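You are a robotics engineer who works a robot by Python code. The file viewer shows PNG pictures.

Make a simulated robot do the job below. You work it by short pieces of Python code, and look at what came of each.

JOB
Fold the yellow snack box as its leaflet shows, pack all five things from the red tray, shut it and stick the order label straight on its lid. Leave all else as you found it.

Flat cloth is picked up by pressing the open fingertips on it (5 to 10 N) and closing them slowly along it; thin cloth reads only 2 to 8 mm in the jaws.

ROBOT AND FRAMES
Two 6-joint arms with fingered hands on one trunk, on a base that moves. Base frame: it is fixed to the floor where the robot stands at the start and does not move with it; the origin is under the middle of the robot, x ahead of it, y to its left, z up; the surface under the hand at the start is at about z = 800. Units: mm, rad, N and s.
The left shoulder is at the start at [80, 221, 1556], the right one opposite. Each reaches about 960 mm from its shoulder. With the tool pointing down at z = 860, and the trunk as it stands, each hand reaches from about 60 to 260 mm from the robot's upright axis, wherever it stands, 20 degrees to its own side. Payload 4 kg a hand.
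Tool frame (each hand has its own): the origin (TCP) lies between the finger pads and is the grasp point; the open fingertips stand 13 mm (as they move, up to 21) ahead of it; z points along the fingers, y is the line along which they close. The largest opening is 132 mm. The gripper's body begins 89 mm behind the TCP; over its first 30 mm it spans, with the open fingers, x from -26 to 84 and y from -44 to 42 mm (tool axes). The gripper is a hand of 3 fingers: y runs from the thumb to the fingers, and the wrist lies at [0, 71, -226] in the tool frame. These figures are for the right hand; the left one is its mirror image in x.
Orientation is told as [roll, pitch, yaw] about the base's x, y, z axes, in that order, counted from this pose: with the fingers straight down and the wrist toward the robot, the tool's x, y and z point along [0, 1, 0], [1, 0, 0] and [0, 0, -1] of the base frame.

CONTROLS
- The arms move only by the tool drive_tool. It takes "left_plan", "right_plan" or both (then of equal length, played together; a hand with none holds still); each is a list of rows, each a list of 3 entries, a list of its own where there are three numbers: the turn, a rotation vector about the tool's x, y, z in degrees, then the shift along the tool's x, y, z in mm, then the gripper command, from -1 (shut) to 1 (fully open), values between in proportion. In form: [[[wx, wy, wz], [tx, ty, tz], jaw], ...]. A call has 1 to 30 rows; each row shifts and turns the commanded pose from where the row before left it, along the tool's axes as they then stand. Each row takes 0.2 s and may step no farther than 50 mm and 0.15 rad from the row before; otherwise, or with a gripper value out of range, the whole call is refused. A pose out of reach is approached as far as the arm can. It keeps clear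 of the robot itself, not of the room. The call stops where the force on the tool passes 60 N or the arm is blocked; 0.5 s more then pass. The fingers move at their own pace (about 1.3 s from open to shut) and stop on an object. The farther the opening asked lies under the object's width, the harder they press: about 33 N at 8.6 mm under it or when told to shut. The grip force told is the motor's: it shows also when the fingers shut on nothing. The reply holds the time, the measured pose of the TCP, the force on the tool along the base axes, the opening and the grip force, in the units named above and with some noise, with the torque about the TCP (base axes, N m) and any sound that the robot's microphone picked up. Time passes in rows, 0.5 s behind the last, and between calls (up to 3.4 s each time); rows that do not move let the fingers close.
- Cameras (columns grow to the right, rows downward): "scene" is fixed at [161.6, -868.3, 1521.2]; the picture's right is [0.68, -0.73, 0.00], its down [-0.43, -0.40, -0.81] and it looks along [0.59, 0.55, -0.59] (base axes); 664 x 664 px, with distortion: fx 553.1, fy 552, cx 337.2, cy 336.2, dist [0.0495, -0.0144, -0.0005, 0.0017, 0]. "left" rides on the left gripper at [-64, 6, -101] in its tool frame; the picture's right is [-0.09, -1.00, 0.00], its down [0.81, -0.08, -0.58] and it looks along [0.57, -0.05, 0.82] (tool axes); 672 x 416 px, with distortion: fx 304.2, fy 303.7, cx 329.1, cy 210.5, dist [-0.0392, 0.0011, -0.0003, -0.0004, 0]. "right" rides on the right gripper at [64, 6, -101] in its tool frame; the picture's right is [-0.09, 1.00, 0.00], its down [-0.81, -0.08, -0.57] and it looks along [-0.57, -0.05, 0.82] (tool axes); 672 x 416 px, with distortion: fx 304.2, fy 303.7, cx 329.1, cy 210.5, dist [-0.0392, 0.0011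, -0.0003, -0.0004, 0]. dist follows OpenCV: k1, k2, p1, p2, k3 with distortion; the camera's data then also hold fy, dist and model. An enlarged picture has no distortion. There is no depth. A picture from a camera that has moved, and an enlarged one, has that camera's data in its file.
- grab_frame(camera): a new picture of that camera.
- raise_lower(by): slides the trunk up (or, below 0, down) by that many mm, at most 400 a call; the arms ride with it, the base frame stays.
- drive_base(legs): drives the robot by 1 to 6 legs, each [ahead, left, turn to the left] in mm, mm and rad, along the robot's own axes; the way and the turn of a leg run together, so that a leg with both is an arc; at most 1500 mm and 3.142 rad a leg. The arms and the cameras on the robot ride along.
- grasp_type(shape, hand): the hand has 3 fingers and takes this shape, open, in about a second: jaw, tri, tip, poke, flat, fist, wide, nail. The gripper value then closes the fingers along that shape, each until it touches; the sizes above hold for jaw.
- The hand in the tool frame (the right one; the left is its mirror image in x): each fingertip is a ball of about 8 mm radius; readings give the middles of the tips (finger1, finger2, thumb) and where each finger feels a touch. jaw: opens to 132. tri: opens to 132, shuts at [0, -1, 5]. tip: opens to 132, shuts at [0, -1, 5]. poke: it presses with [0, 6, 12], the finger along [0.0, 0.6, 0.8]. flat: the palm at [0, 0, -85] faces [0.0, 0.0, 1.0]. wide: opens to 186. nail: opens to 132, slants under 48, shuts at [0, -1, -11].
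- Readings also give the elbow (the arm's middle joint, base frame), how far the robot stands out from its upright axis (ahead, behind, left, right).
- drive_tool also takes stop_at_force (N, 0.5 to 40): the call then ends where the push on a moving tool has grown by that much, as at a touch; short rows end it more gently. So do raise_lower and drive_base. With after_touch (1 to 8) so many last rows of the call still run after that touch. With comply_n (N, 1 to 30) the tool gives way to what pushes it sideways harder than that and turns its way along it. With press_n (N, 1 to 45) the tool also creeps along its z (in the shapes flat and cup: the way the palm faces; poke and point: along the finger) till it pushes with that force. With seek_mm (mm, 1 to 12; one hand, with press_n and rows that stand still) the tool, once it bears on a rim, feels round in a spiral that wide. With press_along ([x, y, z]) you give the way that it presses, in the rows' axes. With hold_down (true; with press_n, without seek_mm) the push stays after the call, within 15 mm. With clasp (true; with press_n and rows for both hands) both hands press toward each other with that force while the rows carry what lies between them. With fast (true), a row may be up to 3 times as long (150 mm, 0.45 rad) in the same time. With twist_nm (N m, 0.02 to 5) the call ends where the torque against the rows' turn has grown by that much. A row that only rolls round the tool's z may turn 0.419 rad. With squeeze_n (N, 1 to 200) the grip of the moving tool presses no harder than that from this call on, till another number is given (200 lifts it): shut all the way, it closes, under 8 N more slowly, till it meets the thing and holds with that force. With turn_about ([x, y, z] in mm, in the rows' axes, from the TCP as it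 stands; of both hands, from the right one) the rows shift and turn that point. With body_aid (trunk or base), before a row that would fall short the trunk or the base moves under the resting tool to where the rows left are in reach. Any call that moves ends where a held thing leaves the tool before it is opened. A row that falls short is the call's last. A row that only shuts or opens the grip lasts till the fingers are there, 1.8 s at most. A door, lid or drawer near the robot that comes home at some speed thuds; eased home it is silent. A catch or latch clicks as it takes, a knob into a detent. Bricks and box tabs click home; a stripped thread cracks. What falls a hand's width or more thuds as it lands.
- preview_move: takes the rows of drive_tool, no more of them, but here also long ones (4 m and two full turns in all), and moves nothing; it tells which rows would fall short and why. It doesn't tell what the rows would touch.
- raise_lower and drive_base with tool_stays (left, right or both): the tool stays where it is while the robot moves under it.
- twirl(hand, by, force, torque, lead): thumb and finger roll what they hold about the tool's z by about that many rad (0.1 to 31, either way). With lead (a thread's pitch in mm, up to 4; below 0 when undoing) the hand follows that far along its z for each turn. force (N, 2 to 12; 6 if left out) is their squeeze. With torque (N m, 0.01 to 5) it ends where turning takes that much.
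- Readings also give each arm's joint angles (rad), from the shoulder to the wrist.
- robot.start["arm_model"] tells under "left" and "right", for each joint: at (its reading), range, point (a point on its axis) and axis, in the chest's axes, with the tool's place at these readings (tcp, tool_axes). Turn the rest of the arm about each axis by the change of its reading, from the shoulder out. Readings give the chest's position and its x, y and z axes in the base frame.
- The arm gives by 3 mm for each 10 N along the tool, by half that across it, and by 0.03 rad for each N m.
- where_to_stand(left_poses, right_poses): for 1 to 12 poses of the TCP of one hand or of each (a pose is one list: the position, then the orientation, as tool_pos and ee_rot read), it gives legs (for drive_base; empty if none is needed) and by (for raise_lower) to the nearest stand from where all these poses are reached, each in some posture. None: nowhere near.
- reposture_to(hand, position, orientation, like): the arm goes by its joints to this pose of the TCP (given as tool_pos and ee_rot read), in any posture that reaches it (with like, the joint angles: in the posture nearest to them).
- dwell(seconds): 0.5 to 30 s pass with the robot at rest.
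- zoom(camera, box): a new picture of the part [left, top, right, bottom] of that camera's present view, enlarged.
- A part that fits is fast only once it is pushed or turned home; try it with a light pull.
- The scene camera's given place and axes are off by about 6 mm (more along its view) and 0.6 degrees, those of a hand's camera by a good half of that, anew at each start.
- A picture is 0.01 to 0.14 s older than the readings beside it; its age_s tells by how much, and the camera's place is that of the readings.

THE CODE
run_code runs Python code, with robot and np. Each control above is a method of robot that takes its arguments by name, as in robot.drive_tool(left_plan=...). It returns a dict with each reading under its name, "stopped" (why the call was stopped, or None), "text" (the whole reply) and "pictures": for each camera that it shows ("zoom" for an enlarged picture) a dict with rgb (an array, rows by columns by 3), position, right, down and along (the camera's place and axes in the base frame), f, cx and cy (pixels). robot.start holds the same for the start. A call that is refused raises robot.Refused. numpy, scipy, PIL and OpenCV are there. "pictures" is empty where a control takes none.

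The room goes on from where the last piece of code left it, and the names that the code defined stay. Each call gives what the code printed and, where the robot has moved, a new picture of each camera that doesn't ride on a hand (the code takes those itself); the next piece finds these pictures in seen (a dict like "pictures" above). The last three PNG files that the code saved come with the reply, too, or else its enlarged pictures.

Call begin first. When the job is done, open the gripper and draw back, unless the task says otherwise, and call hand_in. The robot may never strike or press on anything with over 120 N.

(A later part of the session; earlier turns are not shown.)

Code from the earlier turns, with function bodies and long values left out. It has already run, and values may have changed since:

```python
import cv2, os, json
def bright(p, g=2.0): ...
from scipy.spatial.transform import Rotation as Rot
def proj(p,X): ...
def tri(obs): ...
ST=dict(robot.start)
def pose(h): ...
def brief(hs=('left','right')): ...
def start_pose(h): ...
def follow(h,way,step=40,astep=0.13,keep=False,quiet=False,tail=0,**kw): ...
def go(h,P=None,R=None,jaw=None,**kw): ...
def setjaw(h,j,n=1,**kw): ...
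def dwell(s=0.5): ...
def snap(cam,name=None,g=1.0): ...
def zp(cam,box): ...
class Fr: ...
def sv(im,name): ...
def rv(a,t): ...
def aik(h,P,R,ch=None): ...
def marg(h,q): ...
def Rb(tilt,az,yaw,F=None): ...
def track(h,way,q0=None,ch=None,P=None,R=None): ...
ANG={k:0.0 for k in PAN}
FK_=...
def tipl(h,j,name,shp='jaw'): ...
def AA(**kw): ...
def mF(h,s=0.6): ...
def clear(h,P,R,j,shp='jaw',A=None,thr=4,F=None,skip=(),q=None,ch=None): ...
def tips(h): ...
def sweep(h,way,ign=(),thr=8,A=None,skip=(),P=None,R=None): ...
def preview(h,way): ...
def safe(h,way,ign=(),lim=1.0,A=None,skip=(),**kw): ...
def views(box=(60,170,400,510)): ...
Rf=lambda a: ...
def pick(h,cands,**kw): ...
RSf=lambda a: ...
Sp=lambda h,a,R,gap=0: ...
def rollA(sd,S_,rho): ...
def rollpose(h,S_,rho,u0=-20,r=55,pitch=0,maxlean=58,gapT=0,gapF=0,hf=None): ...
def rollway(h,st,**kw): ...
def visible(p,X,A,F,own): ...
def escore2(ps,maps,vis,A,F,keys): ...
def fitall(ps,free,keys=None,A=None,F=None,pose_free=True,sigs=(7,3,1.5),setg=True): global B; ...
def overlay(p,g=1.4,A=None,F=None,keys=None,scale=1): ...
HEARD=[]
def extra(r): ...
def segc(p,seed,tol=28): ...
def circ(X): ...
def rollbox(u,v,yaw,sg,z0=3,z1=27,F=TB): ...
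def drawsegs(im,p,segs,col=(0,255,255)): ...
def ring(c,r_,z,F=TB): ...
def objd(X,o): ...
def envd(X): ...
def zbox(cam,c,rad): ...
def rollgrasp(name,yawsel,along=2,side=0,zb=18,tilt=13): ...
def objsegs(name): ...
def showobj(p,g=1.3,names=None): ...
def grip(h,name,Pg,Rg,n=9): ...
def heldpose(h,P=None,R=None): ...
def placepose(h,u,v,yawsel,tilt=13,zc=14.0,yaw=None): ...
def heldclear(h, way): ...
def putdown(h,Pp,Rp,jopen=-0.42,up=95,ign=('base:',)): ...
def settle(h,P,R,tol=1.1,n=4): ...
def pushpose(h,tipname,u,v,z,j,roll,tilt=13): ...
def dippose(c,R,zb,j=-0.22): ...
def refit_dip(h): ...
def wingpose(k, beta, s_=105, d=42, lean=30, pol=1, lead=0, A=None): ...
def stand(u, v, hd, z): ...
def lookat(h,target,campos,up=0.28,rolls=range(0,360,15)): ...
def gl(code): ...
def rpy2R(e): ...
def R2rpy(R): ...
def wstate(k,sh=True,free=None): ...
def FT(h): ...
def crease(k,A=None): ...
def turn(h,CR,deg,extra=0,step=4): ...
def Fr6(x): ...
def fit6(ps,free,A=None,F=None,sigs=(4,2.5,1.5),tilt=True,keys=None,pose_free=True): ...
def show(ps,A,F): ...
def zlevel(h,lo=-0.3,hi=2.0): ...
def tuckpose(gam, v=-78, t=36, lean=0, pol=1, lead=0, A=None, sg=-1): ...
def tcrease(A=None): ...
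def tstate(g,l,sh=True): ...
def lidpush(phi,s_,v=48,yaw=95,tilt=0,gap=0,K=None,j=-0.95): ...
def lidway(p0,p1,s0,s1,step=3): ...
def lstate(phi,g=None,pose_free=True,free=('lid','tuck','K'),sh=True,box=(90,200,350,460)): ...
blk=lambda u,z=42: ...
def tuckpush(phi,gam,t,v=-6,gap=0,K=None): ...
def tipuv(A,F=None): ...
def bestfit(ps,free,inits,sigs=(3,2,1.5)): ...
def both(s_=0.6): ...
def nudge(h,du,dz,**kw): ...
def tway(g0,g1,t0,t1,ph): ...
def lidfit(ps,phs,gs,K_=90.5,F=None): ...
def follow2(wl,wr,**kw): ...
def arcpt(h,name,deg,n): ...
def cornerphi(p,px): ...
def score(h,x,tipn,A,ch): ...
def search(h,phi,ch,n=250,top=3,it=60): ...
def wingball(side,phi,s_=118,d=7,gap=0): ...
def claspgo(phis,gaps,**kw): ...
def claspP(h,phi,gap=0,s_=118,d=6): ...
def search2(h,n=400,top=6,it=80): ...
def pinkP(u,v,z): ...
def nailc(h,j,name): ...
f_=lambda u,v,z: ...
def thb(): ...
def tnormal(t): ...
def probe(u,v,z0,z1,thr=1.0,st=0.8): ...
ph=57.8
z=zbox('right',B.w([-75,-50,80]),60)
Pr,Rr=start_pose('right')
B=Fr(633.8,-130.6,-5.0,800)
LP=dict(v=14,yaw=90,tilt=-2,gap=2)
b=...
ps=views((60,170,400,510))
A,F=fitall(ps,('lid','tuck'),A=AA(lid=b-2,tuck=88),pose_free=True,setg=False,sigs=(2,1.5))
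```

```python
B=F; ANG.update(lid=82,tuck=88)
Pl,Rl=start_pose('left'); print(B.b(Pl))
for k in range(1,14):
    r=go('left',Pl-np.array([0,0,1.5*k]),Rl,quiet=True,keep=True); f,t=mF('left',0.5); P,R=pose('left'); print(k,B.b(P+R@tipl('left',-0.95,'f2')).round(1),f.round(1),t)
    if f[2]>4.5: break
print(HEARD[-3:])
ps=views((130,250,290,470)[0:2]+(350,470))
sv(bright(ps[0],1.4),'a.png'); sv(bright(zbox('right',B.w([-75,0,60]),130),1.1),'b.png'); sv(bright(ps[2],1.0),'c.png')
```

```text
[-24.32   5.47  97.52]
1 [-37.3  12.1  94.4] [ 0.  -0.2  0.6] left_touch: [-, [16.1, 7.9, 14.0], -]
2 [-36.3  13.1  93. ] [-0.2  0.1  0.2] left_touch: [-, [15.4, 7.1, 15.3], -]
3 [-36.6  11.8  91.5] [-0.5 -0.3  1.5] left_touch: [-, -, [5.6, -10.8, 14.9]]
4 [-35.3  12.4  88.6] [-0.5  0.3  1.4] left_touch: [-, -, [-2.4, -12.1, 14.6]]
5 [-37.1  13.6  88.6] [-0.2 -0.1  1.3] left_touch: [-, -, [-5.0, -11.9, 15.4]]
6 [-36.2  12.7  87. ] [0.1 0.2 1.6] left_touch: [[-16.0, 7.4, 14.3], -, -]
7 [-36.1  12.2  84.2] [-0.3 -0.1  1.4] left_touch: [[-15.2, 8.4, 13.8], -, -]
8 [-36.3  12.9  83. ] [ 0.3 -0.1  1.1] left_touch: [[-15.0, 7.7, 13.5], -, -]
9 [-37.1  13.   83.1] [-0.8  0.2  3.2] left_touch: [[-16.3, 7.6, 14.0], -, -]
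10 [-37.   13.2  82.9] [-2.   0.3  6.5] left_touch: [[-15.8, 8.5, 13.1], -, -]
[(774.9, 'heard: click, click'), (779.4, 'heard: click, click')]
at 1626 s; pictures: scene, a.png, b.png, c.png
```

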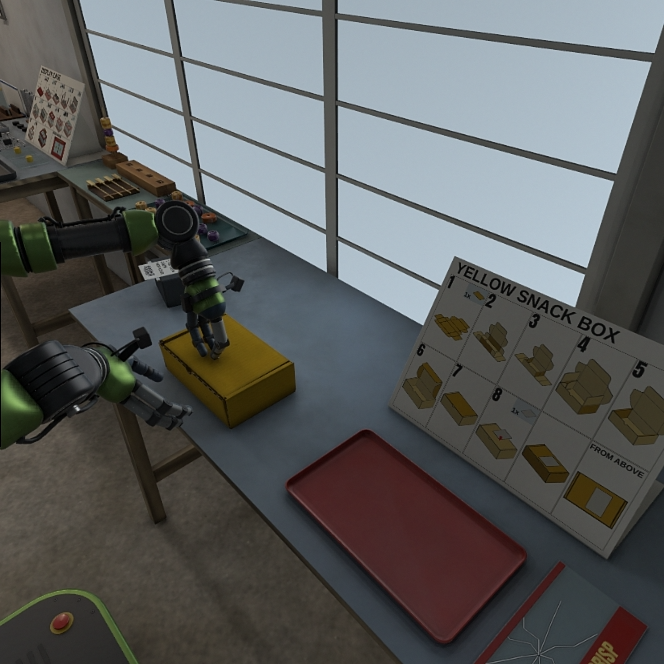

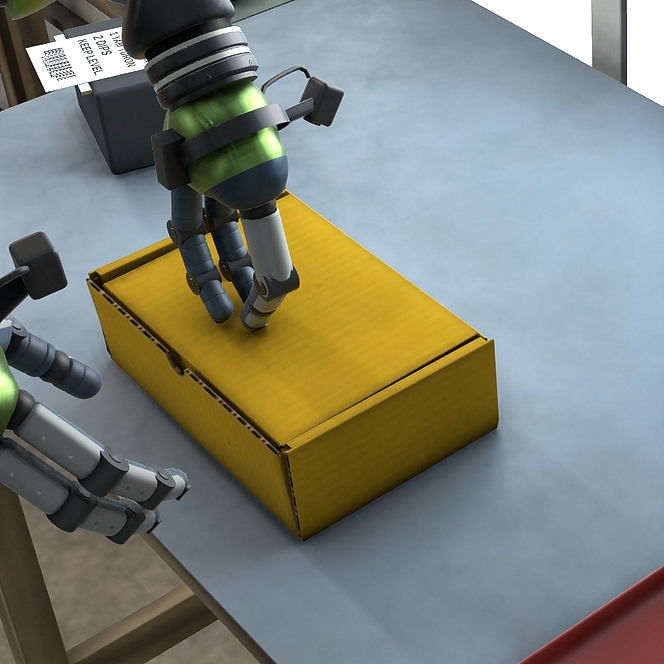

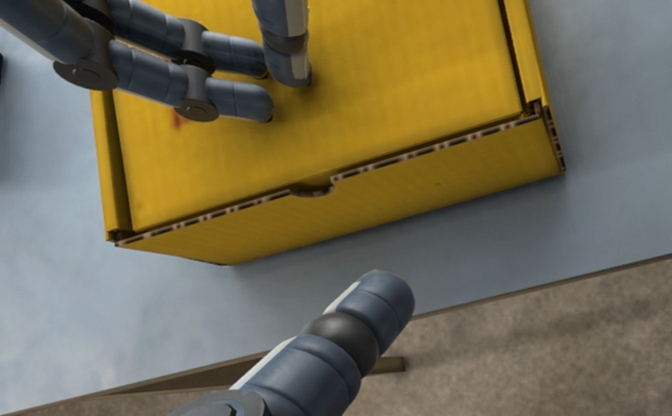

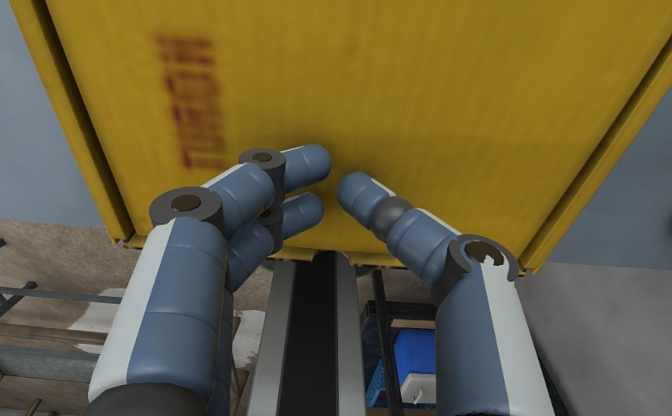

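```python
dwell(4)
Pl,Rl=start_pose('left')
for k in (2,4,6,9,14):
    go('left',Pl+np.array([0,0,k]),Rl,quiet=True,keep=True); f,t=mF('left',0.5); P,R=pose('left'); print(k,B.b(P+R@tipl('left',-0.95,'f2')).round(1),f.round(1),t)
safe('left',[(Pl+np.array([0,0,60]),Rl),(B.w([-20,150,210]),Rb(10,0,90),1.0)],lim=3)
dwell(3)
ps=views((130,250,350,470))
A,F=fitall(ps,('lid',),A=AA(lid=88,tuck=86),pose_free=True,setg=False,sigs=(2,1.5))
sv(bright(ps[0],1.4),'a.png'); sv(bright(zbox('right',B.w([-75,0,60]),130),1.2),'b.png'); sv(overlay(ps[2],1.0,A=A,F=F),'c.png')
```

```text
2 [-37.   12.5  83.4] [-1.8 -1.1  4.4] left_touch: [[-16.5, 8.6, 13.7], -, -]
4 [-37.8  12.5  83.1] [ 0.2 -0.6  1.3] left_touch: [[-15.6, 11.0, 14.9], -, -]
6 [-35.6  12.2  84.8] [-0.2 -0.1 -0.6] 
9 [-37.3  11.6  88.1] [-0.1  0.5 -0.1] 
14 [-35.9  12.4  92.9] [-0.1 -0.1  0. ] 
  L [ 621.3   19.5 1010.6] [-9.6  0.  85.4] F [ 0.5  0.9 -0.3] w 116.5 g 0.2 q [ 0.01  0.21  0.    1.74  0.71 -1.74  1.7 ]
fit Fr(628.5,-129.5,-4.78) [-12.44  -0.37] {'lid': 89.5} score 204
at 1641 s; pictures: scene, a.png, b.png, c.png
```

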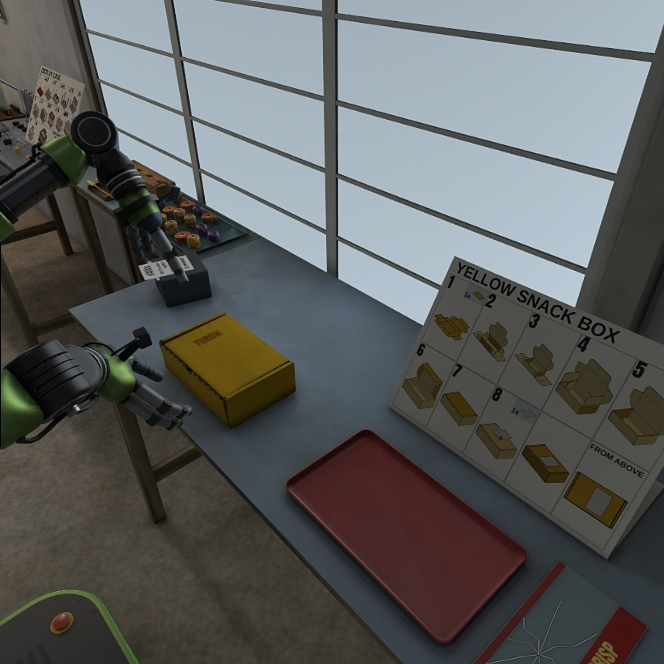

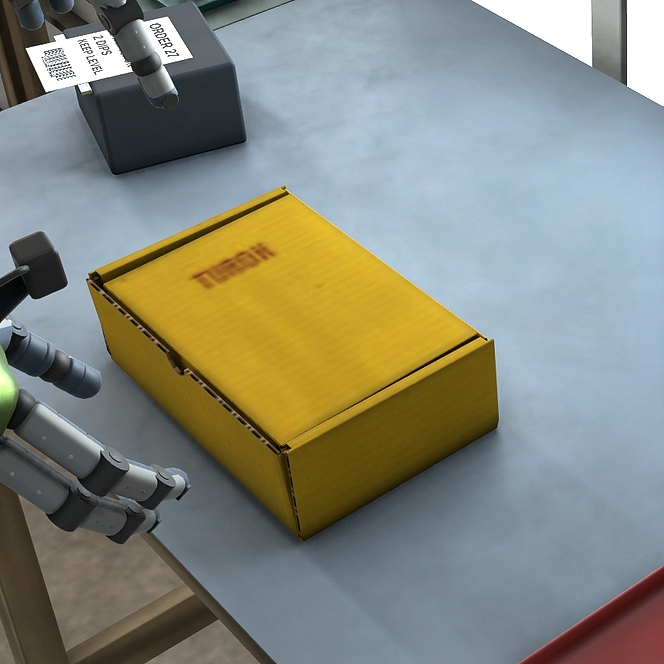

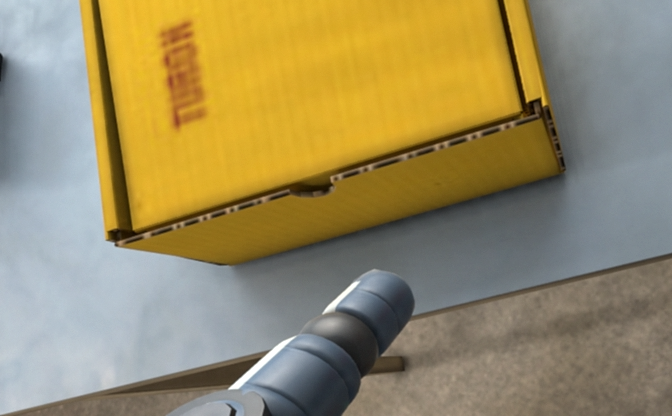

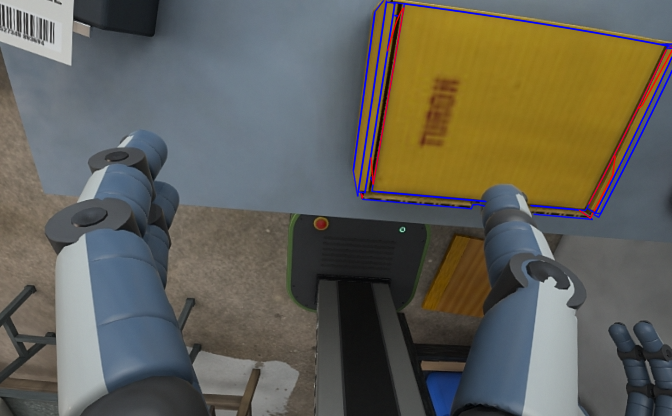

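```python
B=F; ANG.update(lid=89.5,tuck=86)
z=zp('scene',(470,385,640,555)); sv(bright(z,2.2),'a.png')
z=zp('scene',(125,235,220,330)); sv(bright(z,1.5),'b.png')
LC=np.array([734.,230.,877.])
c=lookat('left',LC,LC+np.array([-60,-20,190.])); print(len(c))
pick('left',[[(pose('left')[0]+np.array([0,0,30.]),None,1.0)]+w for w in c[:8]],lim=10); dwell(0.6)
pl1=snap('left'); zl1=zbox('left',LC,95); sv(bright(zl1,1.1),'c.png')
```

```text
9
  L [686.7 214.4 952.5] [-37.6  -3.2 104.6] F [ 0.1 -1.  -0.4] w 132.0 g 0.0 q [ 0.36  0.08  0.    1.62  0.73 -1.19  1.18]
at 1644 s; pictures: scene, a.png, b.png, c.png
```

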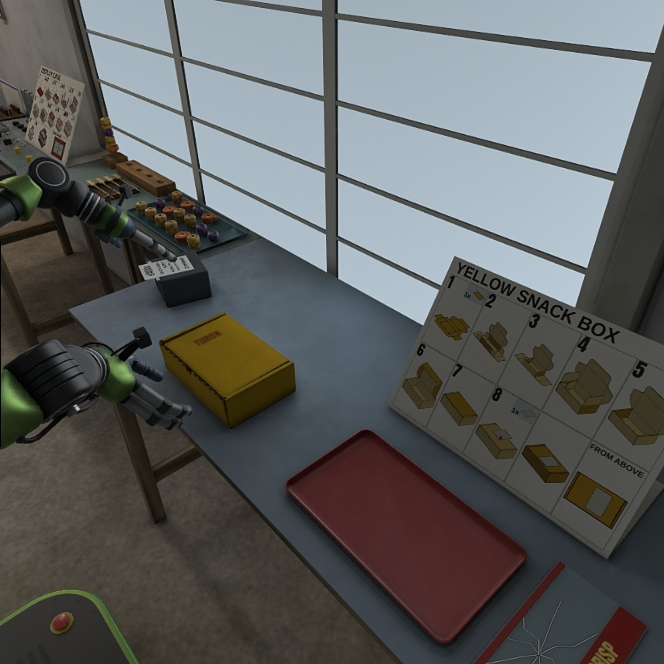

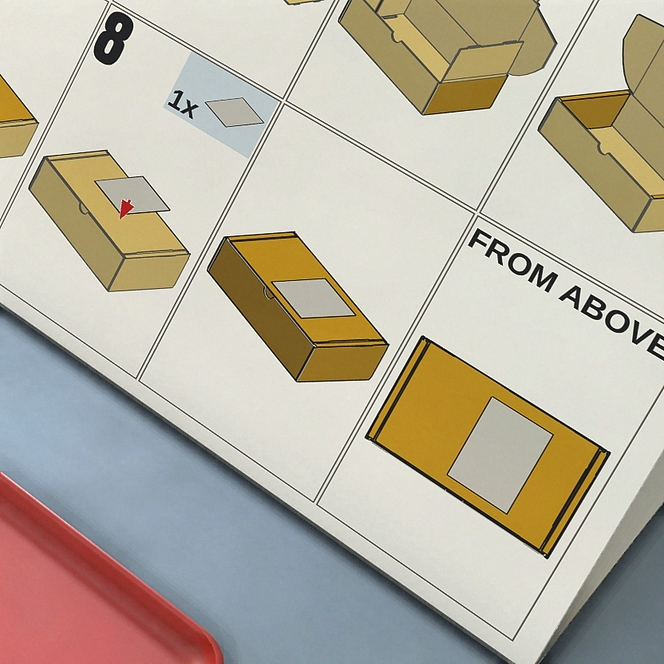

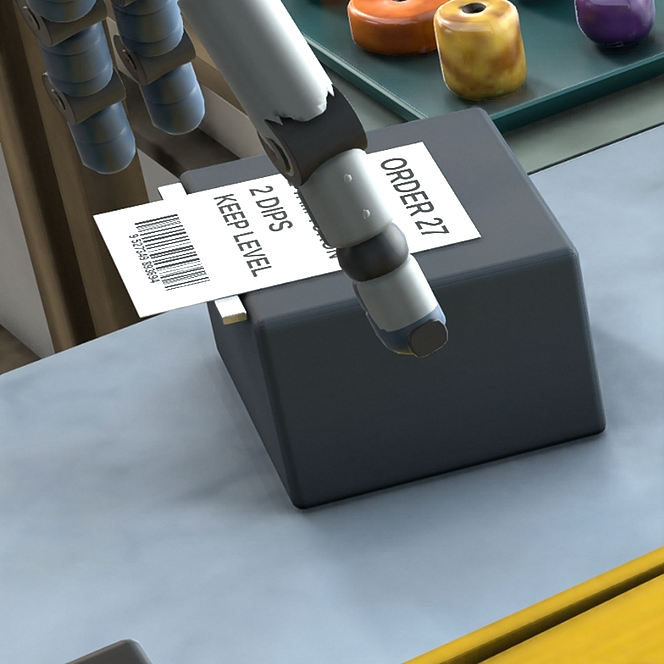

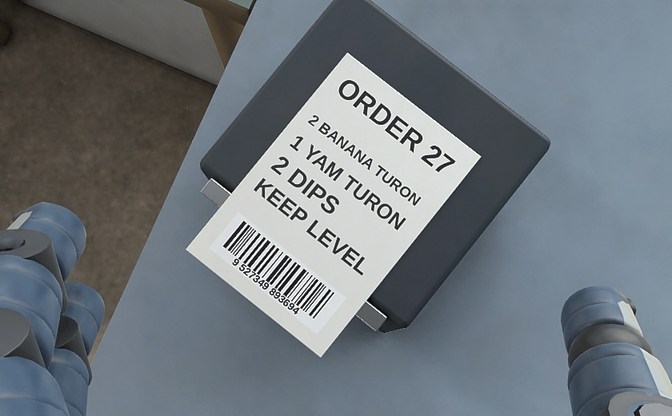

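```python
Hm=cv2.getPerspectiveTransform(np.float32([(423,336),(610,453),(548,558),(366,437)]),np.float32([(117.5,77),(-117.5,77),(-117.5,-77),(117.5,-77)]))
print(cv2.perspectiveTransform(np.float32([[(492,396),(553,434),(506,514),(447,474)]]),Hm).round(1))
c=lookat('left',LC+np.array([-30,10,0]),LC+np.array([-215,40,95.])); print(len(c))
Pl,Rl=pose('left')
pick('left',[[(Pl+np.array([-60,0,10.]),None,1.0)]+w for w in c[:8]],lim=10); dwell(0.6)
zl2=zbox('left',LC,85); sv(bright(zl2,1.1),'a.png')
zs1=zp('scene',(125,235,220,330)); sv(bright(zs1,1.3),'b.png')
sv(bright(snap('left'),1.1),'c.png')
```

```text
[[[ 18.9  58.6]
  [-57.2  59.1]
  [-56.9 -59.7]
  [ 19.1 -58.5]]]
17
  L [608.1 240.9 894.4] [-80.2  19.8  93.1] F [ 0.1 -0.1 -0.2] w 132.0 g 0.0 q [ 0.74 -0.    0.    1.    1.79 -1.41 -0.23]
at 1647 s; pictures: scene, a.png, b.png, c.png
```

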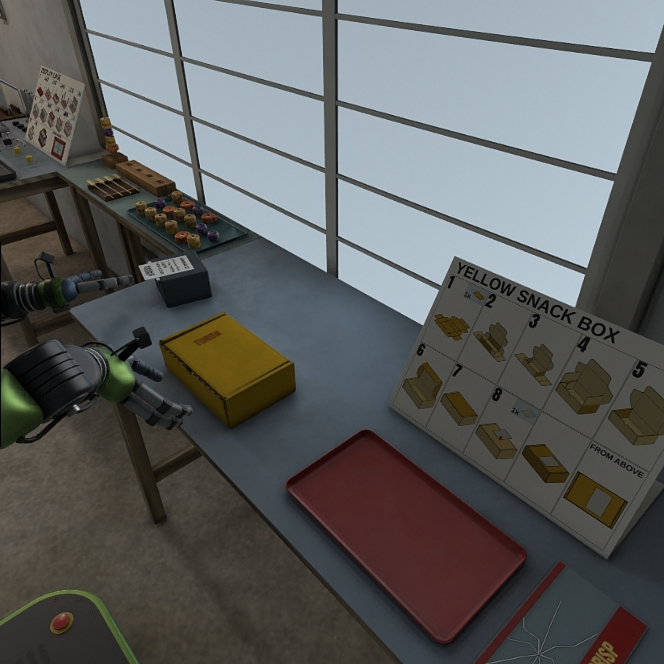

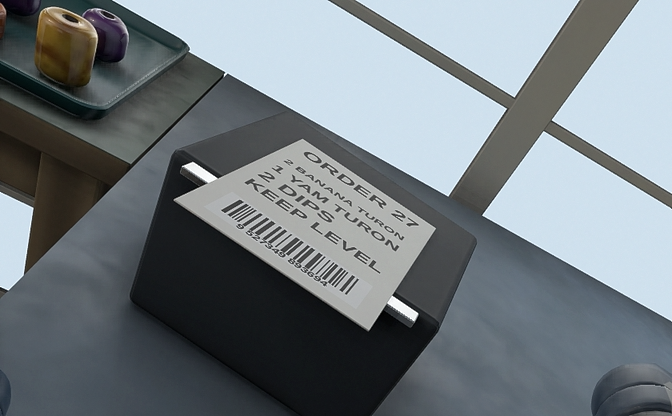

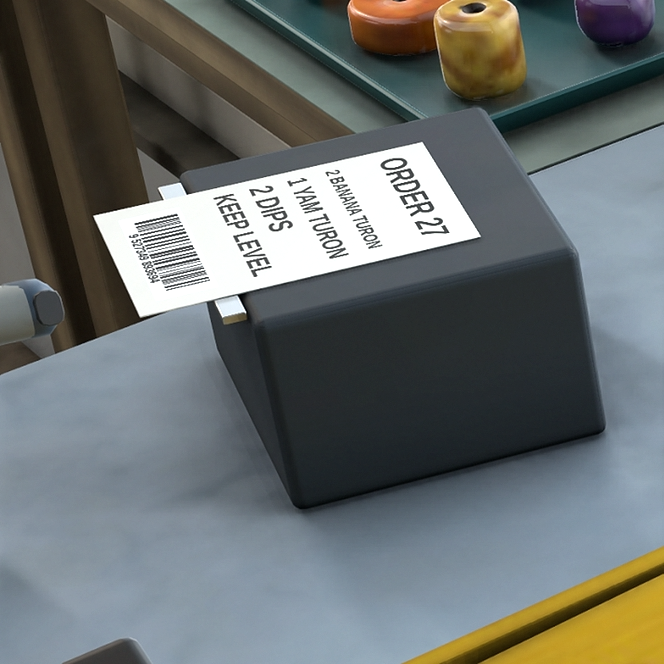

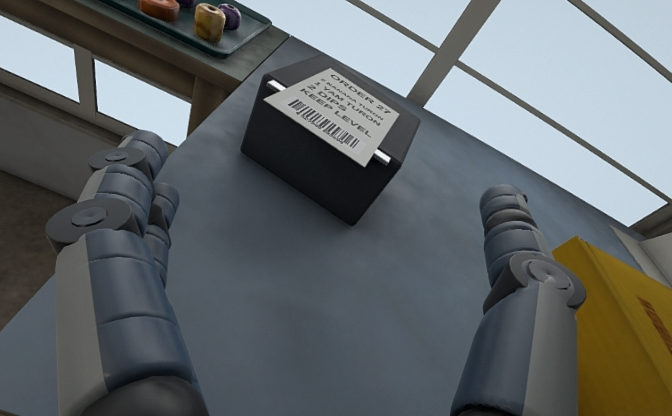

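```python
o1=[(347,52),(481,157),(322,358),(186,248)]; o2=[(304,138),(436,227),(368,331),(174,200)]; o3=[(423,142),(481,237),(141,316),(94,215)]
LQ=[]
for a,b,c_ in zip(o1,o2,o3):
    X,e=tri([(zl1,a),(zl2,b)]); X3,e3=tri([(zl1,a),(zl2,b),(zs1,c_)]); LQ.append(X); print(X.round(1),np.round(e,1),X3.round(1),np.round(e3,1))
LQ=np.array(LQ); print([np.linalg.norm(LQ[i]-LQ[(i+1)%4]).round(1) for i in range(4)])
la=(LQ[0]+LQ[1]-LQ[2]-LQ[3]); la/=np.linalg.norm(la); lb=(LQ[0]+LQ[3]-LQ[1]-LQ[2]); lb/=np.linalg.norm(lb)
print(la,lb,np.degrees(np.arctan2(la[1],la[0])),np.degrees(np.arctan2(lb[1],lb[0]))-90)
fe=(LQ[2]+LQ[3])/2
for a,b in (((201,192),(181,170)),((378,330),(413,322))):
    X,e=tri([(zl1,a),(zl2,b)]); print('bar',X.round(1),np.round(e,1),((X-fe)@la).round(1))
print(FK_.keys()); print(FK_.get('nail'))
```

```text
[803.6 247.2 873.7] [1. 1.] [801.4 247.5 875.8] [1.1 1.8 1.1]
[777.5 175.2 873.5] [0.2 0.2] [775.6 176.1 875.4] [1.  1.2 0.9]
[668.7 214.2 873.5] [0.2 0.2] [668.1 214.7 875. ] [0.9 0.9 1. ]
[695.4 286.8 873.4] [0.8 0.8] [694.4 286.8 875. ] [1.  1.5 1.3]
[np.float64(76.6), np.float64(115.6), np.float64(77.3), np.float64(115.2)]
[ 0.94 -0.34  0.  ] [0.34 0.94 0.  ] -19.8977727241028 -20.051222171797903
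bar [722.  289.6 871.3] [0.8 0.8] 24.2
bar [688.6 194.5 872.1] [0.1 0.1] 25.2
dict_keys(['jaw', 'nail', 'flat', 'wide'])
([-1, 1], [[(63, -52), (50, -20), (31, -10.5)], [(63, -52), (50, -20), (31, -10.5)]], [[(-69, -54), (-47, -28), (-33, -12)], [(-69, -54), (-47, -28), (-33, -12)]])
at 1647 s; pictures: none, as the robot has not moved
```

```python
up=np.array([0,0,1.]); la=np.array([np.cos(np.radians(-20)),np.sin(np.radians(-20)),0]); lb=np.cross(up,la)
fe=np.array([681.6,250.6,874.8]); DIN=9.0
RG=np.column_stack([lb,up,la]); print(np.linalg.det(RG))
PG=fe+la*DIN-RG@np.array([0,-0.5,4.5])
def layP(th,uf=57.7,v=-19,h=0.0,yaw=0):
    R=B.R@rv([0,0,1],np.radians(yaw))@rv([0,1,0],np.radians(th))@np.column_stack([[0,1,0],[0,0,1],[1,0,0]])
    return B.w([uf,v,73.8+h])-R@np.array([0,-0.5,4.5+115.4-DIN]),R
for nm,(P,R) in dict(pre=(PG-60*la,RG),grasp=(PG,RG),l15=layP(15),l18=layP(18),l21=layP(21)).items():
    print(nm,[(q.round(2),round(marg('left',q),2)) for q in aik('left',P,R)],clear('left',P,R,-0.95,thr=12),clear('left',P,R,-0.6,thr=8))
Pl,Rl=pose('left')
way=[(Pl+np.array([-30,20,40.]),Rl,-0.5),(PG-70*la+40*up,RG,-0.5),(PG-45*la,RG,-0.5)]
print(track('left',way),sweep('left',way,thr=15),preview('left',way))
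way2=way+[(PG,RG),(PG-20*la+50*up,RG),layP(10,h=70),layP(18)]
print(track('left',way2)[:2],preview('left',way2))
```

```text
1.0
pre [(array([ 0.75,  0.07,  0.  ,  1.04, -2.13,  0.87,  1.53]), np.float64(0.74)), (array([ 0.75,  0.07,  0.  ,  1.04,  1.01, -0.87, -1.61]), np.float64(0.79))] {} {}
grasp [(array([ 0.62,  0.19,  0.  ,  0.9 , -2.1 ,  0.76,  1.57]), np.float64(0.65)), (array([ 0.62,  0.19,  0.  ,  0.9 ,  1.04, -0.76, -1.57]), np.float64(0.65))] {'block:f1d': 0.1, 'block:f1TIP': -2.7, 'block:f2d': 0.1, 'block:f2TIP': -2.7, 'block:thd': 2.9, 'block:thTIP': 0.7} {}
l15 [(array([-0.73, -0.05,  0.  ,  1.45,  2.67,  0.98, -2.23]), np.float64(0.2)), (array([-0.73, -0.05,  0.  ,  1.45, -0.48, -0.98,  0.91]), np.float64(1.03))] {'F:thm': -3.1, 'F:thd': 7.2, 'lid:thm': 2.4, 'lid:thd': 5.8, 'tuck:thm': 2.9, 'tuck:thd': 7.5} {'F:thm': -7.3, 'F:thd': -0.7, 'lid:thm': -3.1, 'lid:thd': -2.5, 'lid:thTIP': 2.9, 'tuck:thm': -3.0, 'tuck:thd': -1.2}
l18 [(array([-0.71, -0.05,  0.  ,  1.49,  2.73,  1.05, -2.3 ]), np.float64(0.13)), (array([-0.71, -0.05,  0.  ,  1.49, -0.41, -1.05,  0.84]), np.float64(0.96))] {'F:thm': 3.6, 'lid:thm': 8.6, 'tuck:thm': 9.4} {'F:thm': -2.0, 'F:thd': 4.0, 'lid:thm': 2.6, 'lid:thd': 4.2, 'tuck:thm': 3.4, 'tuck:thd': 5.6}
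l21 [(array([-0.7 , -0.04,  0.  ,  1.53,  2.79,  1.12, -2.35]), np.float64(0.07)), (array([-0.7 , -0.04,  0.  ,  1.53, -0.35, -1.12,  0.79]), np.float64(0.89))] {'F:thm': 10.5} {'F:thm': 5.2}
(np.float64(0.5220910457890247), np.float64(0.09209083427363218), [array([ 0.84, -0.1 ,  0.  ,  1.24,  1.72, -1.48, -0.07]), array([ 0.78, -0.  ,  0.  ,  1.27,  0.92, -0.98, -1.48]), array([ 0.72,  0.1 ,  0.  ,  1.01,  1.02, -0.84, -1.6 ])]) ({'table:thm': 13.6}, (np.float64(357.9), 'thm', 'thm')) ok
(np.float64(0.5220910457890247), np.float64(0.16056752004878305)) left hand would fall short: row 19 (row 19: the arm would meet the other arm; short by 17.0 mm and 0.052 rad; the last pose is in reach with the trunk moved by -50.0 mm; with body_aid the robot looks for a place from which the rows are in reach)
left fingertips at the last pose, as now bent (base frame): [[605.0, -157.0, 978.0], [607.0, -134.0, 978.0], [559.0, -142.0, 837.0]]
at 1647 s; pictures: scene
```

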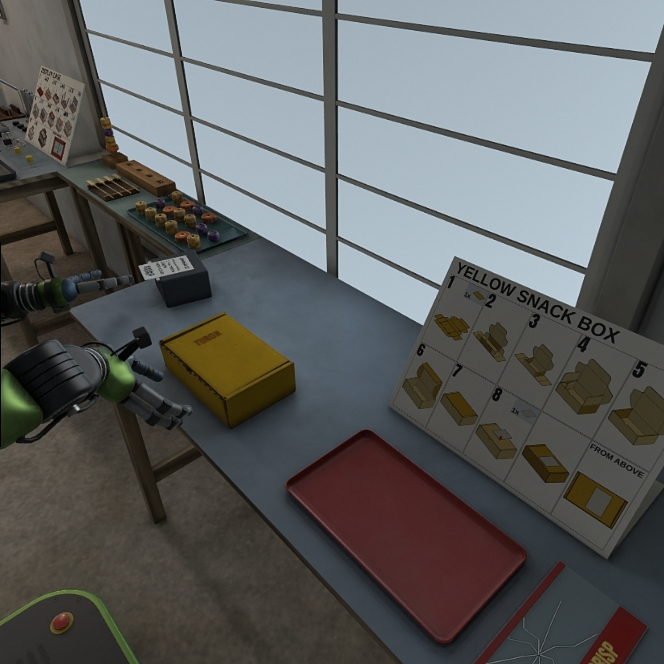

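```python
RS=Rb(12,0,-95)
def pressP(u,v,z,R=None): return B.w([u,v,z])-(RS if R is None else R)@tipl('right',1.0,'th')
Pr,Rr=pose('right')
safe('right',[(Pr+B.R@np.array([20,-50,50]),Rr,1.0),(pressP(30,-110,200),RS,1.0)],lim=10)
safe('left',way,lim=8); settle('left',PG-45*la,RG); dwell(0.5); print(tips('left'),ST['left_width'])
p=snap('left'); zl3=zbox('left',fe+20*la,70)
def drawlab(p,Q,g=1.2,extra_=()):
    return drawsegs(bright(p,g).copy(),p,[(Q[i],Q[(i+1)%4]) for i in range(4)]+list(extra_))
LQ0=np.array([fe+115.4*la+38.5*lb,fe+115.4*la-38.5*lb,fe-38.5*lb,fe+38.5*lb])
sv(drawlab(p,LQ0),'a.png'); sv(drawlab(zl3,LQ0),'b.png'); sv(drawlab(zbox('scene',fe,110),LQ0),'c.png')
```

```text
R [ 637.1 -311.9 1000.4] [ 11.5   1.3 -99.4] F [ 0.3 -0.3 -0.3] w 131.7 g 0.0 q [ 0.05  0.28  0.    1.61  0.71 -1.63  1.67]
  L [642.7 265.  876.4] [-34.  -89.7  14. ] F [ 0.  -0.1  0.1] w 31.5 g 0.1 q [ 0.73  0.09  0.    1.04  1.01 -0.86 -1.59]
settled [-0.2  0.  -1.8]
[[-16.75 380.7   97.58]
 [ -9.5  404.01  98.79]
 [-14.17 392.67  48.78]] 31.5
at 1657 s; pictures: scene, a.png, b.png, c.png
```

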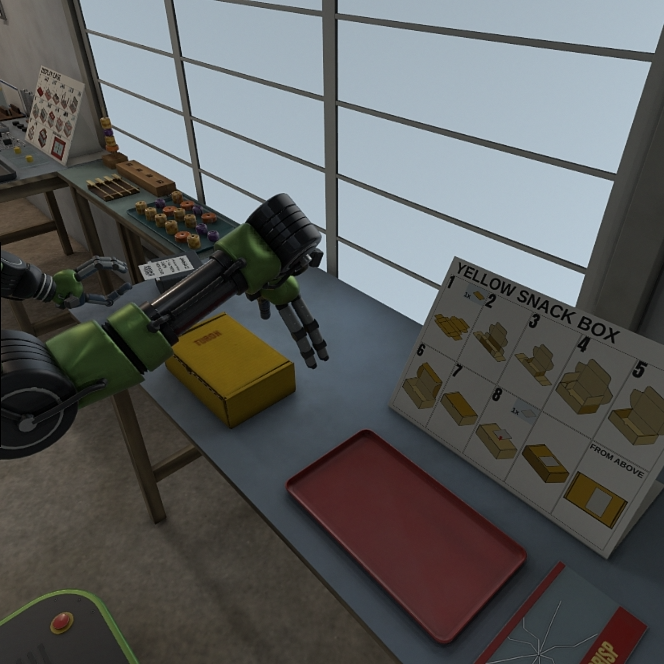

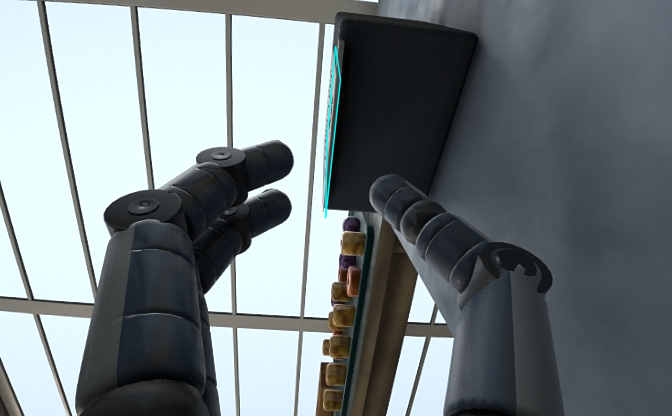

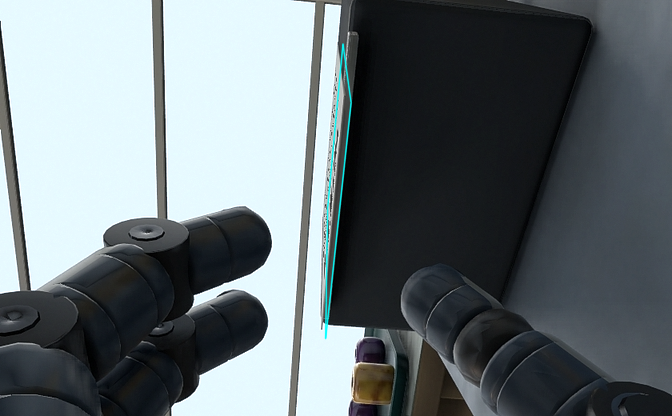

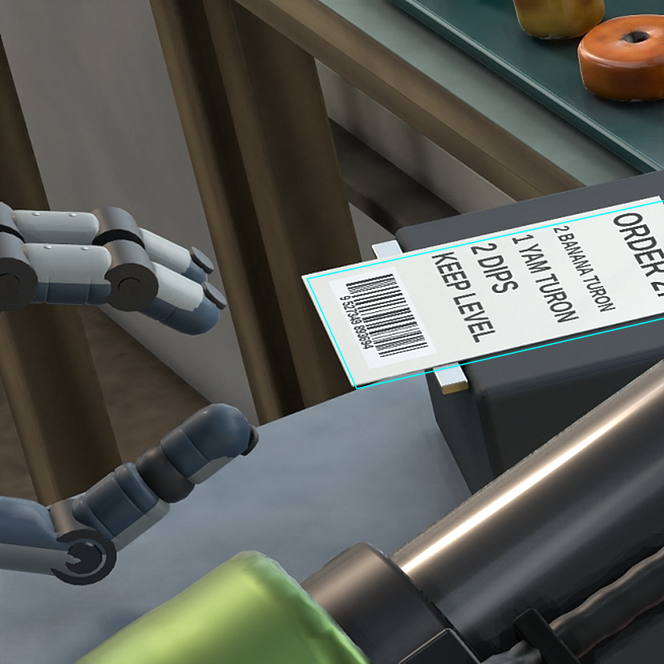

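```python
fe[2]=876.0; PG=fe+la*DIN-RG@np.array([0,-0.5,4.5]); LQ0=np.array([fe+115.4*la+38.5*lb,fe+115.4*la-38.5*lb,fe-38.5*lb,fe+38.5*lb])
r=follow('left',[(PG-20*la,RG,-0.62),(PG,RG,-0.62)],step=4,quiet=True,stop_at_force=2.5); settle('left',PG,RG)
P,R=pose('left'); print((P-PG).round(1),np.degrees(Rot.from_matrix(RG.T@R).as_rotvec()).round(2),mF('left'),ST['left_width'])
p=snap('left'); zl3=zbox('left',fe+10*la,50)
sv(drawlab(p,LQ0,1.6),'a.png'); sv(drawlab(zl3,LQ0,1.8),'b.png'); sv(drawlab(zbox('scene',fe,70),LQ0),'c.png')
```

```text
settled [-0.5 -1.  -0.4]
[-0.5 -1.  -0.4] [-0.16 -0.23 -0.15] (array([-0.4 ,  0.28,  0.09]), '') 25.3
at 1662 s; pictures: scene, a.png, b.png, c.png
```

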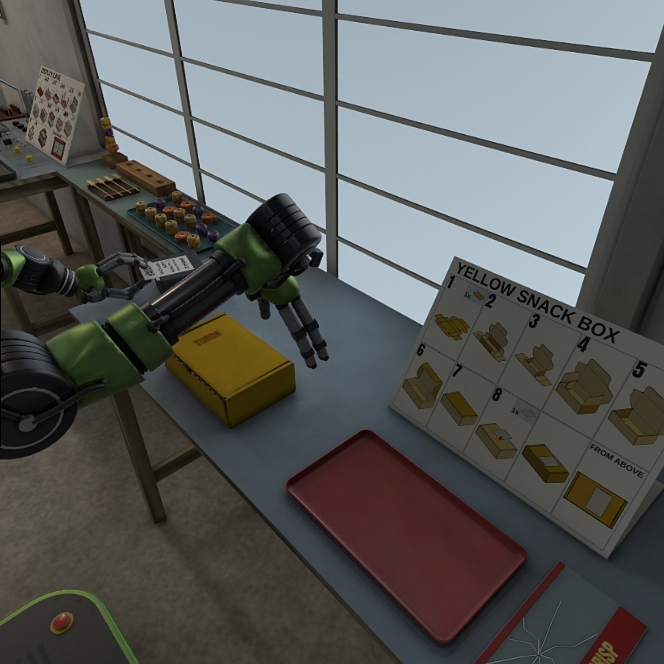

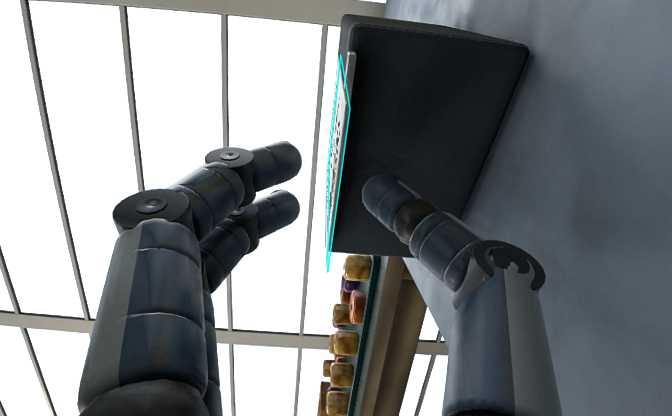

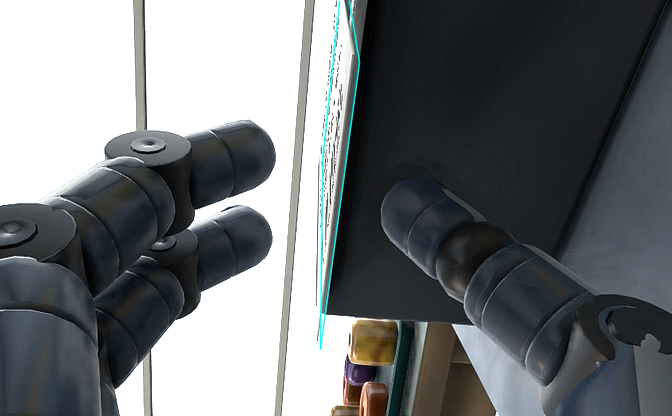

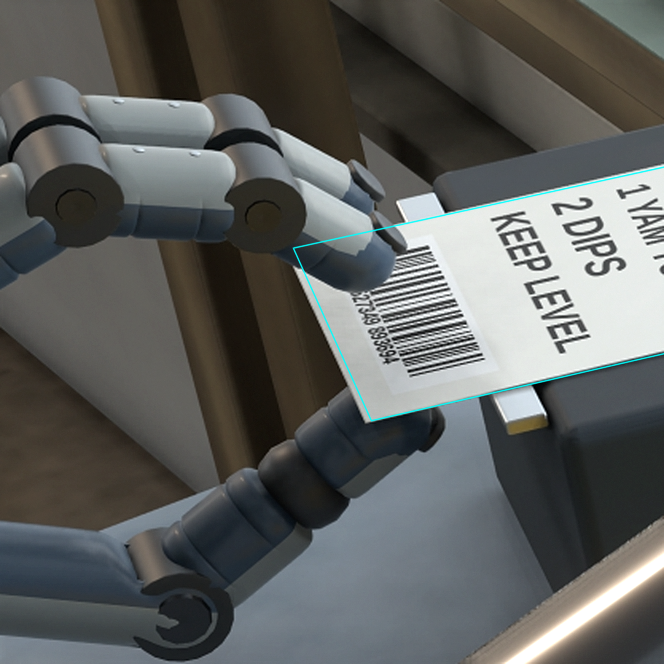

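```python
setjaw('left',-0.8,2,squeeze_n=8); setjaw('left',-1.0,4,squeeze_n=8); r=dwell(1.5)
print(FT('left')); print(tips('left')); P,R=pose('left'); print((P-PG).round(1)); brief(['left'])
p=snap('left'); zl3=zbox('left',fe+10*la,50)
sv(drawlab(p,LQ0,1.0),'a.png'); sv(drawlab(zl3,LQ0,1.0),'b.png'); sv(drawlab(zbox('scene',fe+40*la,90),LQ0),'c.png')
```

```text
(array([-0.1,  0.4,  0.7]), array([-0.01, -0.03,  0.03]), 0.0, 'left_touch: [[-12.1, 1.4, 5.0], [11.3, -0.5, 5.9], [0.0, 0.4, 4.3]]')
[[ 26.96 368.16  84.34]
 [ 33.35 390.78  82.19]
 [ 28.69 380.21  69.71]]
[-0.5 -1.  -0.3]
  L [685.3 248.1 876.2] [-143.9  -89.8  123.6] F [-0.2  0.1  0.4] w 0.0 g 7.6 q [ 0.63  0.17  0.    0.93  1.05 -0.78 -1.57]
at 1667 s; pictures: scene, a.png, b.png, c.png
```

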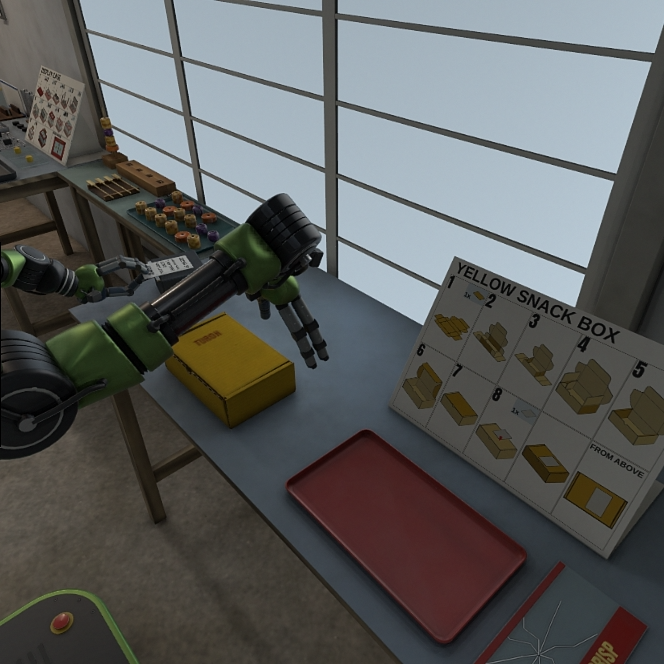

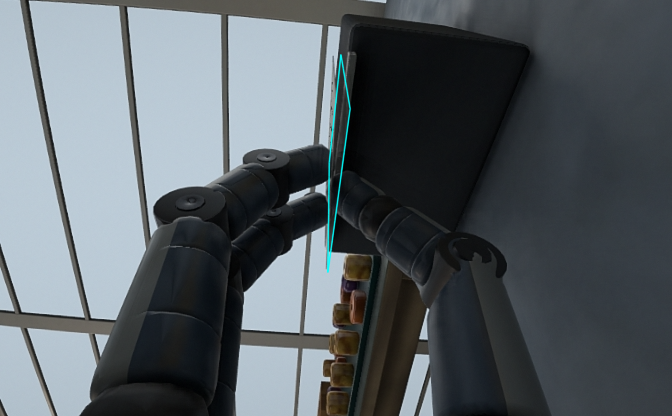

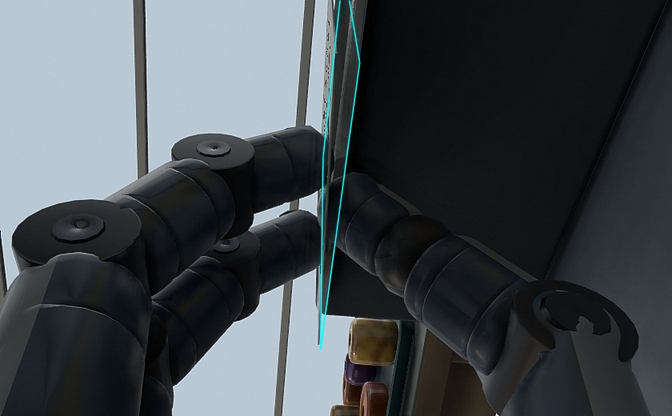

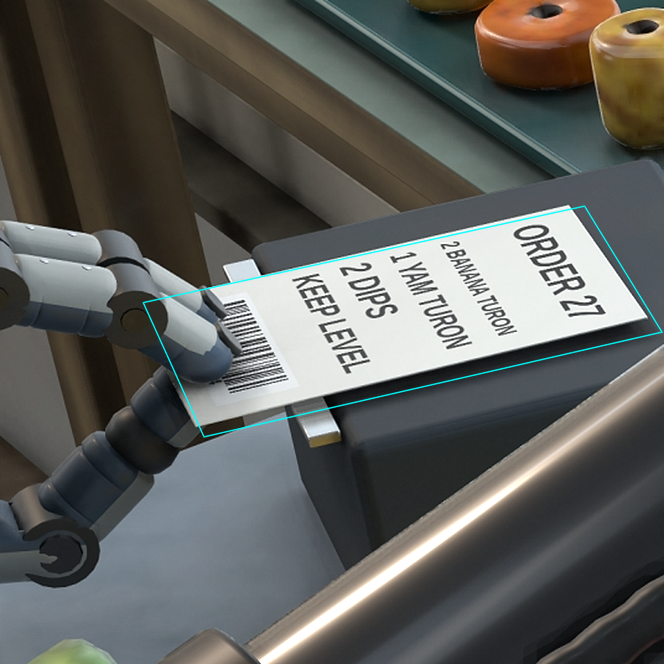

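```python
Pl,Rl=start_pose('left')
r=follow('left',[(Pl+12*up-3*la,Rl),(Pl+55*up-25*la,Rl)],step=5,quiet=True,stop_at_force=4); print(FT('left'))
Pr,Rr=pose('right')
safe('right',[(pressP(50,-150,215),RS,1.0)],lim=10)
P1,R1=layP(12,h=55)
way=[(B.w([-40,220,150]),layP(5)[1]),(P1,R1)]
print(sweep('left',way,thr=20),preview('left',way)); safe('left',way,lim=10,step=22); settle('left',P1,R1); print(FT('left'))
def labQ(P,R,Ql): return P+Ql@R.T
QL0=(LQ0-PG)@RG
P,R=pose('left'); Q=labQ(P,R,QL0); c=Q.mean(0)
zs=zbox('scene',c,100); zr=zbox('right',c,100); pl=snap('left')
sv(drawlab(zs,Q),'a.png'); sv(drawlab(snap('right'),Q),'b.png'); sv(drawlab(pl,Q),'c.png')
```

```text
(array([ 0.1, -0.1, -0.2]), array([ 0.01, -0.03, -0.04]), 0.0, 'left_touch: [[-11.9, 1.2, 4.5], [10.7, 0.6, 5.2], [1.2, 0.2, 3.8]]')
  R [ 651.5 -358.9 1018.7] [ 11.7   1.1 -99.8] F [ 0.3  0.1 -0.1] w 131.7 g 0.1 q [ 0.14  0.35  0.    1.57  0.74 -1.7   1.63]
({}, (np.float64(148.6), 'f1d', 'thTIP')) ok
  L [ 579.6 -141.9  949.2] [ -0.2 -78.3  -4.1] F [-0.4 -0.4  0.8] w 0.0 g 8.1 q [-0.74 -0.1   0.    1.61 -0.51 -1.04  0.9 ]
settled [-0.9  0.8 -0.6]
(array([-0.1,  0.1, -0.1]), array([ 0.01, -0.02, -0.02]), 0.0, 'left_touch: [[-12.2, 1.5, 4.2], [11.7, -0.2, 4.8], [1.4, 0.7, 5.8]]')
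at 1682 s; pictures: scene, a.png, b.png, c.png
```

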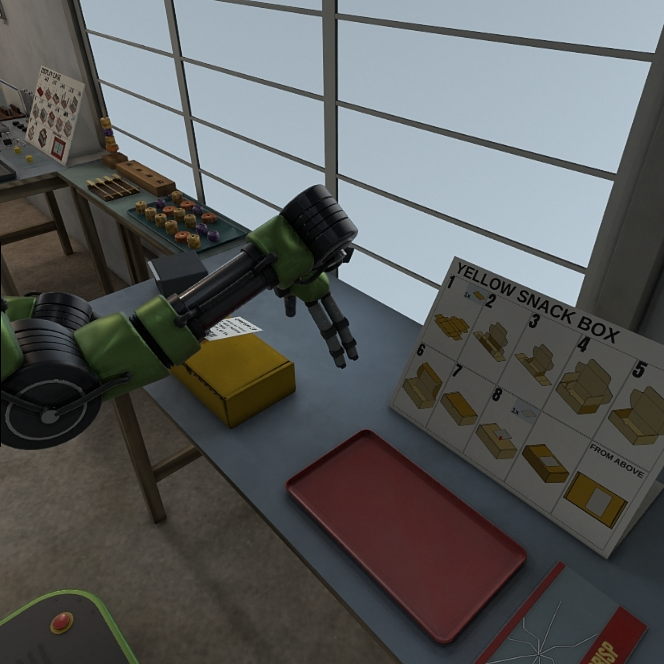

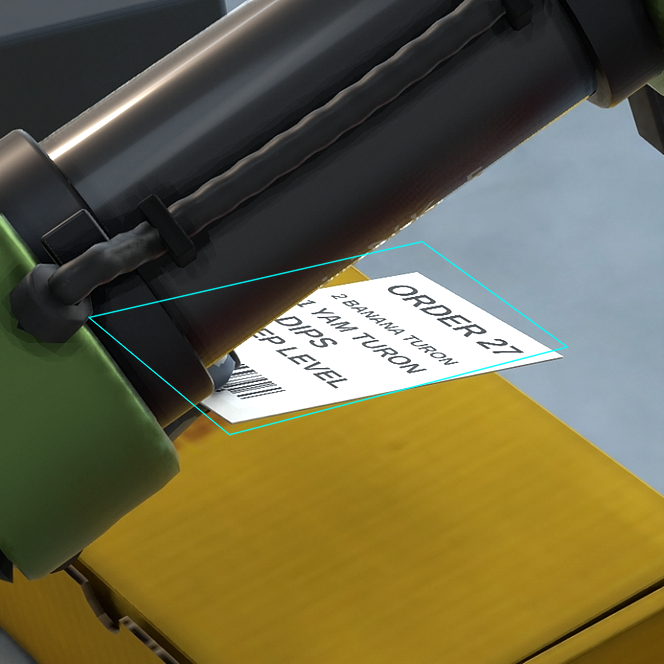

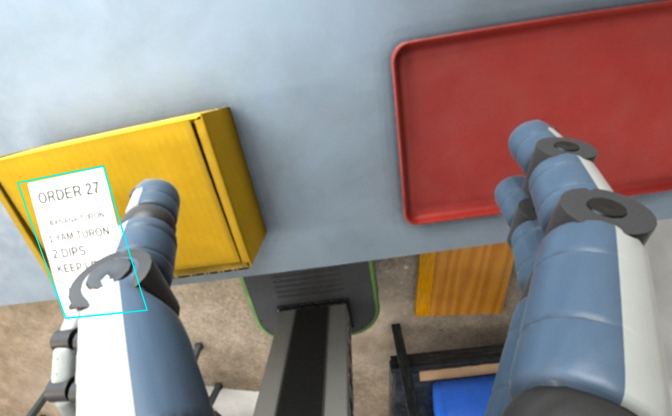

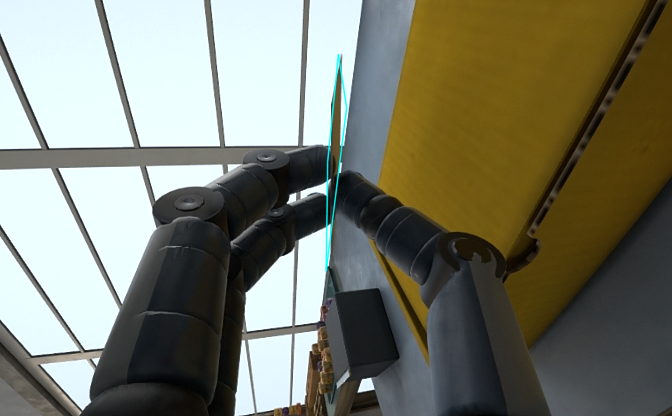

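```python
safe('right',[(B.w([25,-19,235]),Rb(12,0,-90),1.0)],lim=10); dwell(1.0)
pr=snap('right'); P,R=pose('left'); Q=labQ(P,R,QL0); c=Q.mean(0)
zr=zbox('right',B.w([0,0,90]),150); zr2=zbox('right',c,85); zl=zp('left',(255,30,420,300))
sv(drawlab(dict(zr,rgb=overlay(zr,1.0)),Q,1.0),'a.png'); sv(bright(zr2,0.9),'b.png'); sv(bright(zl,1.5),'c.png')
print(zl['rgb'].shape,proj(zl,Q).round(0),proj(zr2,Q).round(0))
```

```text
R [ 654.4 -148.1 1036. ] [ 12.4  -0.5 -94.8] F [0.  0.2 0.8] w 131.7 g 0.0 q [-0.29  0.38  0.    1.58  0.6  -1.54  1.89]
(416, 672, 3) [[323. 206.]
 [341.  41.]
 [356. 127.]
 [323. 373.]] [[228.  71.]
 [423.  54.]
 [434. 336.]
 [256. 347.]]
at 1685 s; pictures: scene, a.png, b.png, c.png
```

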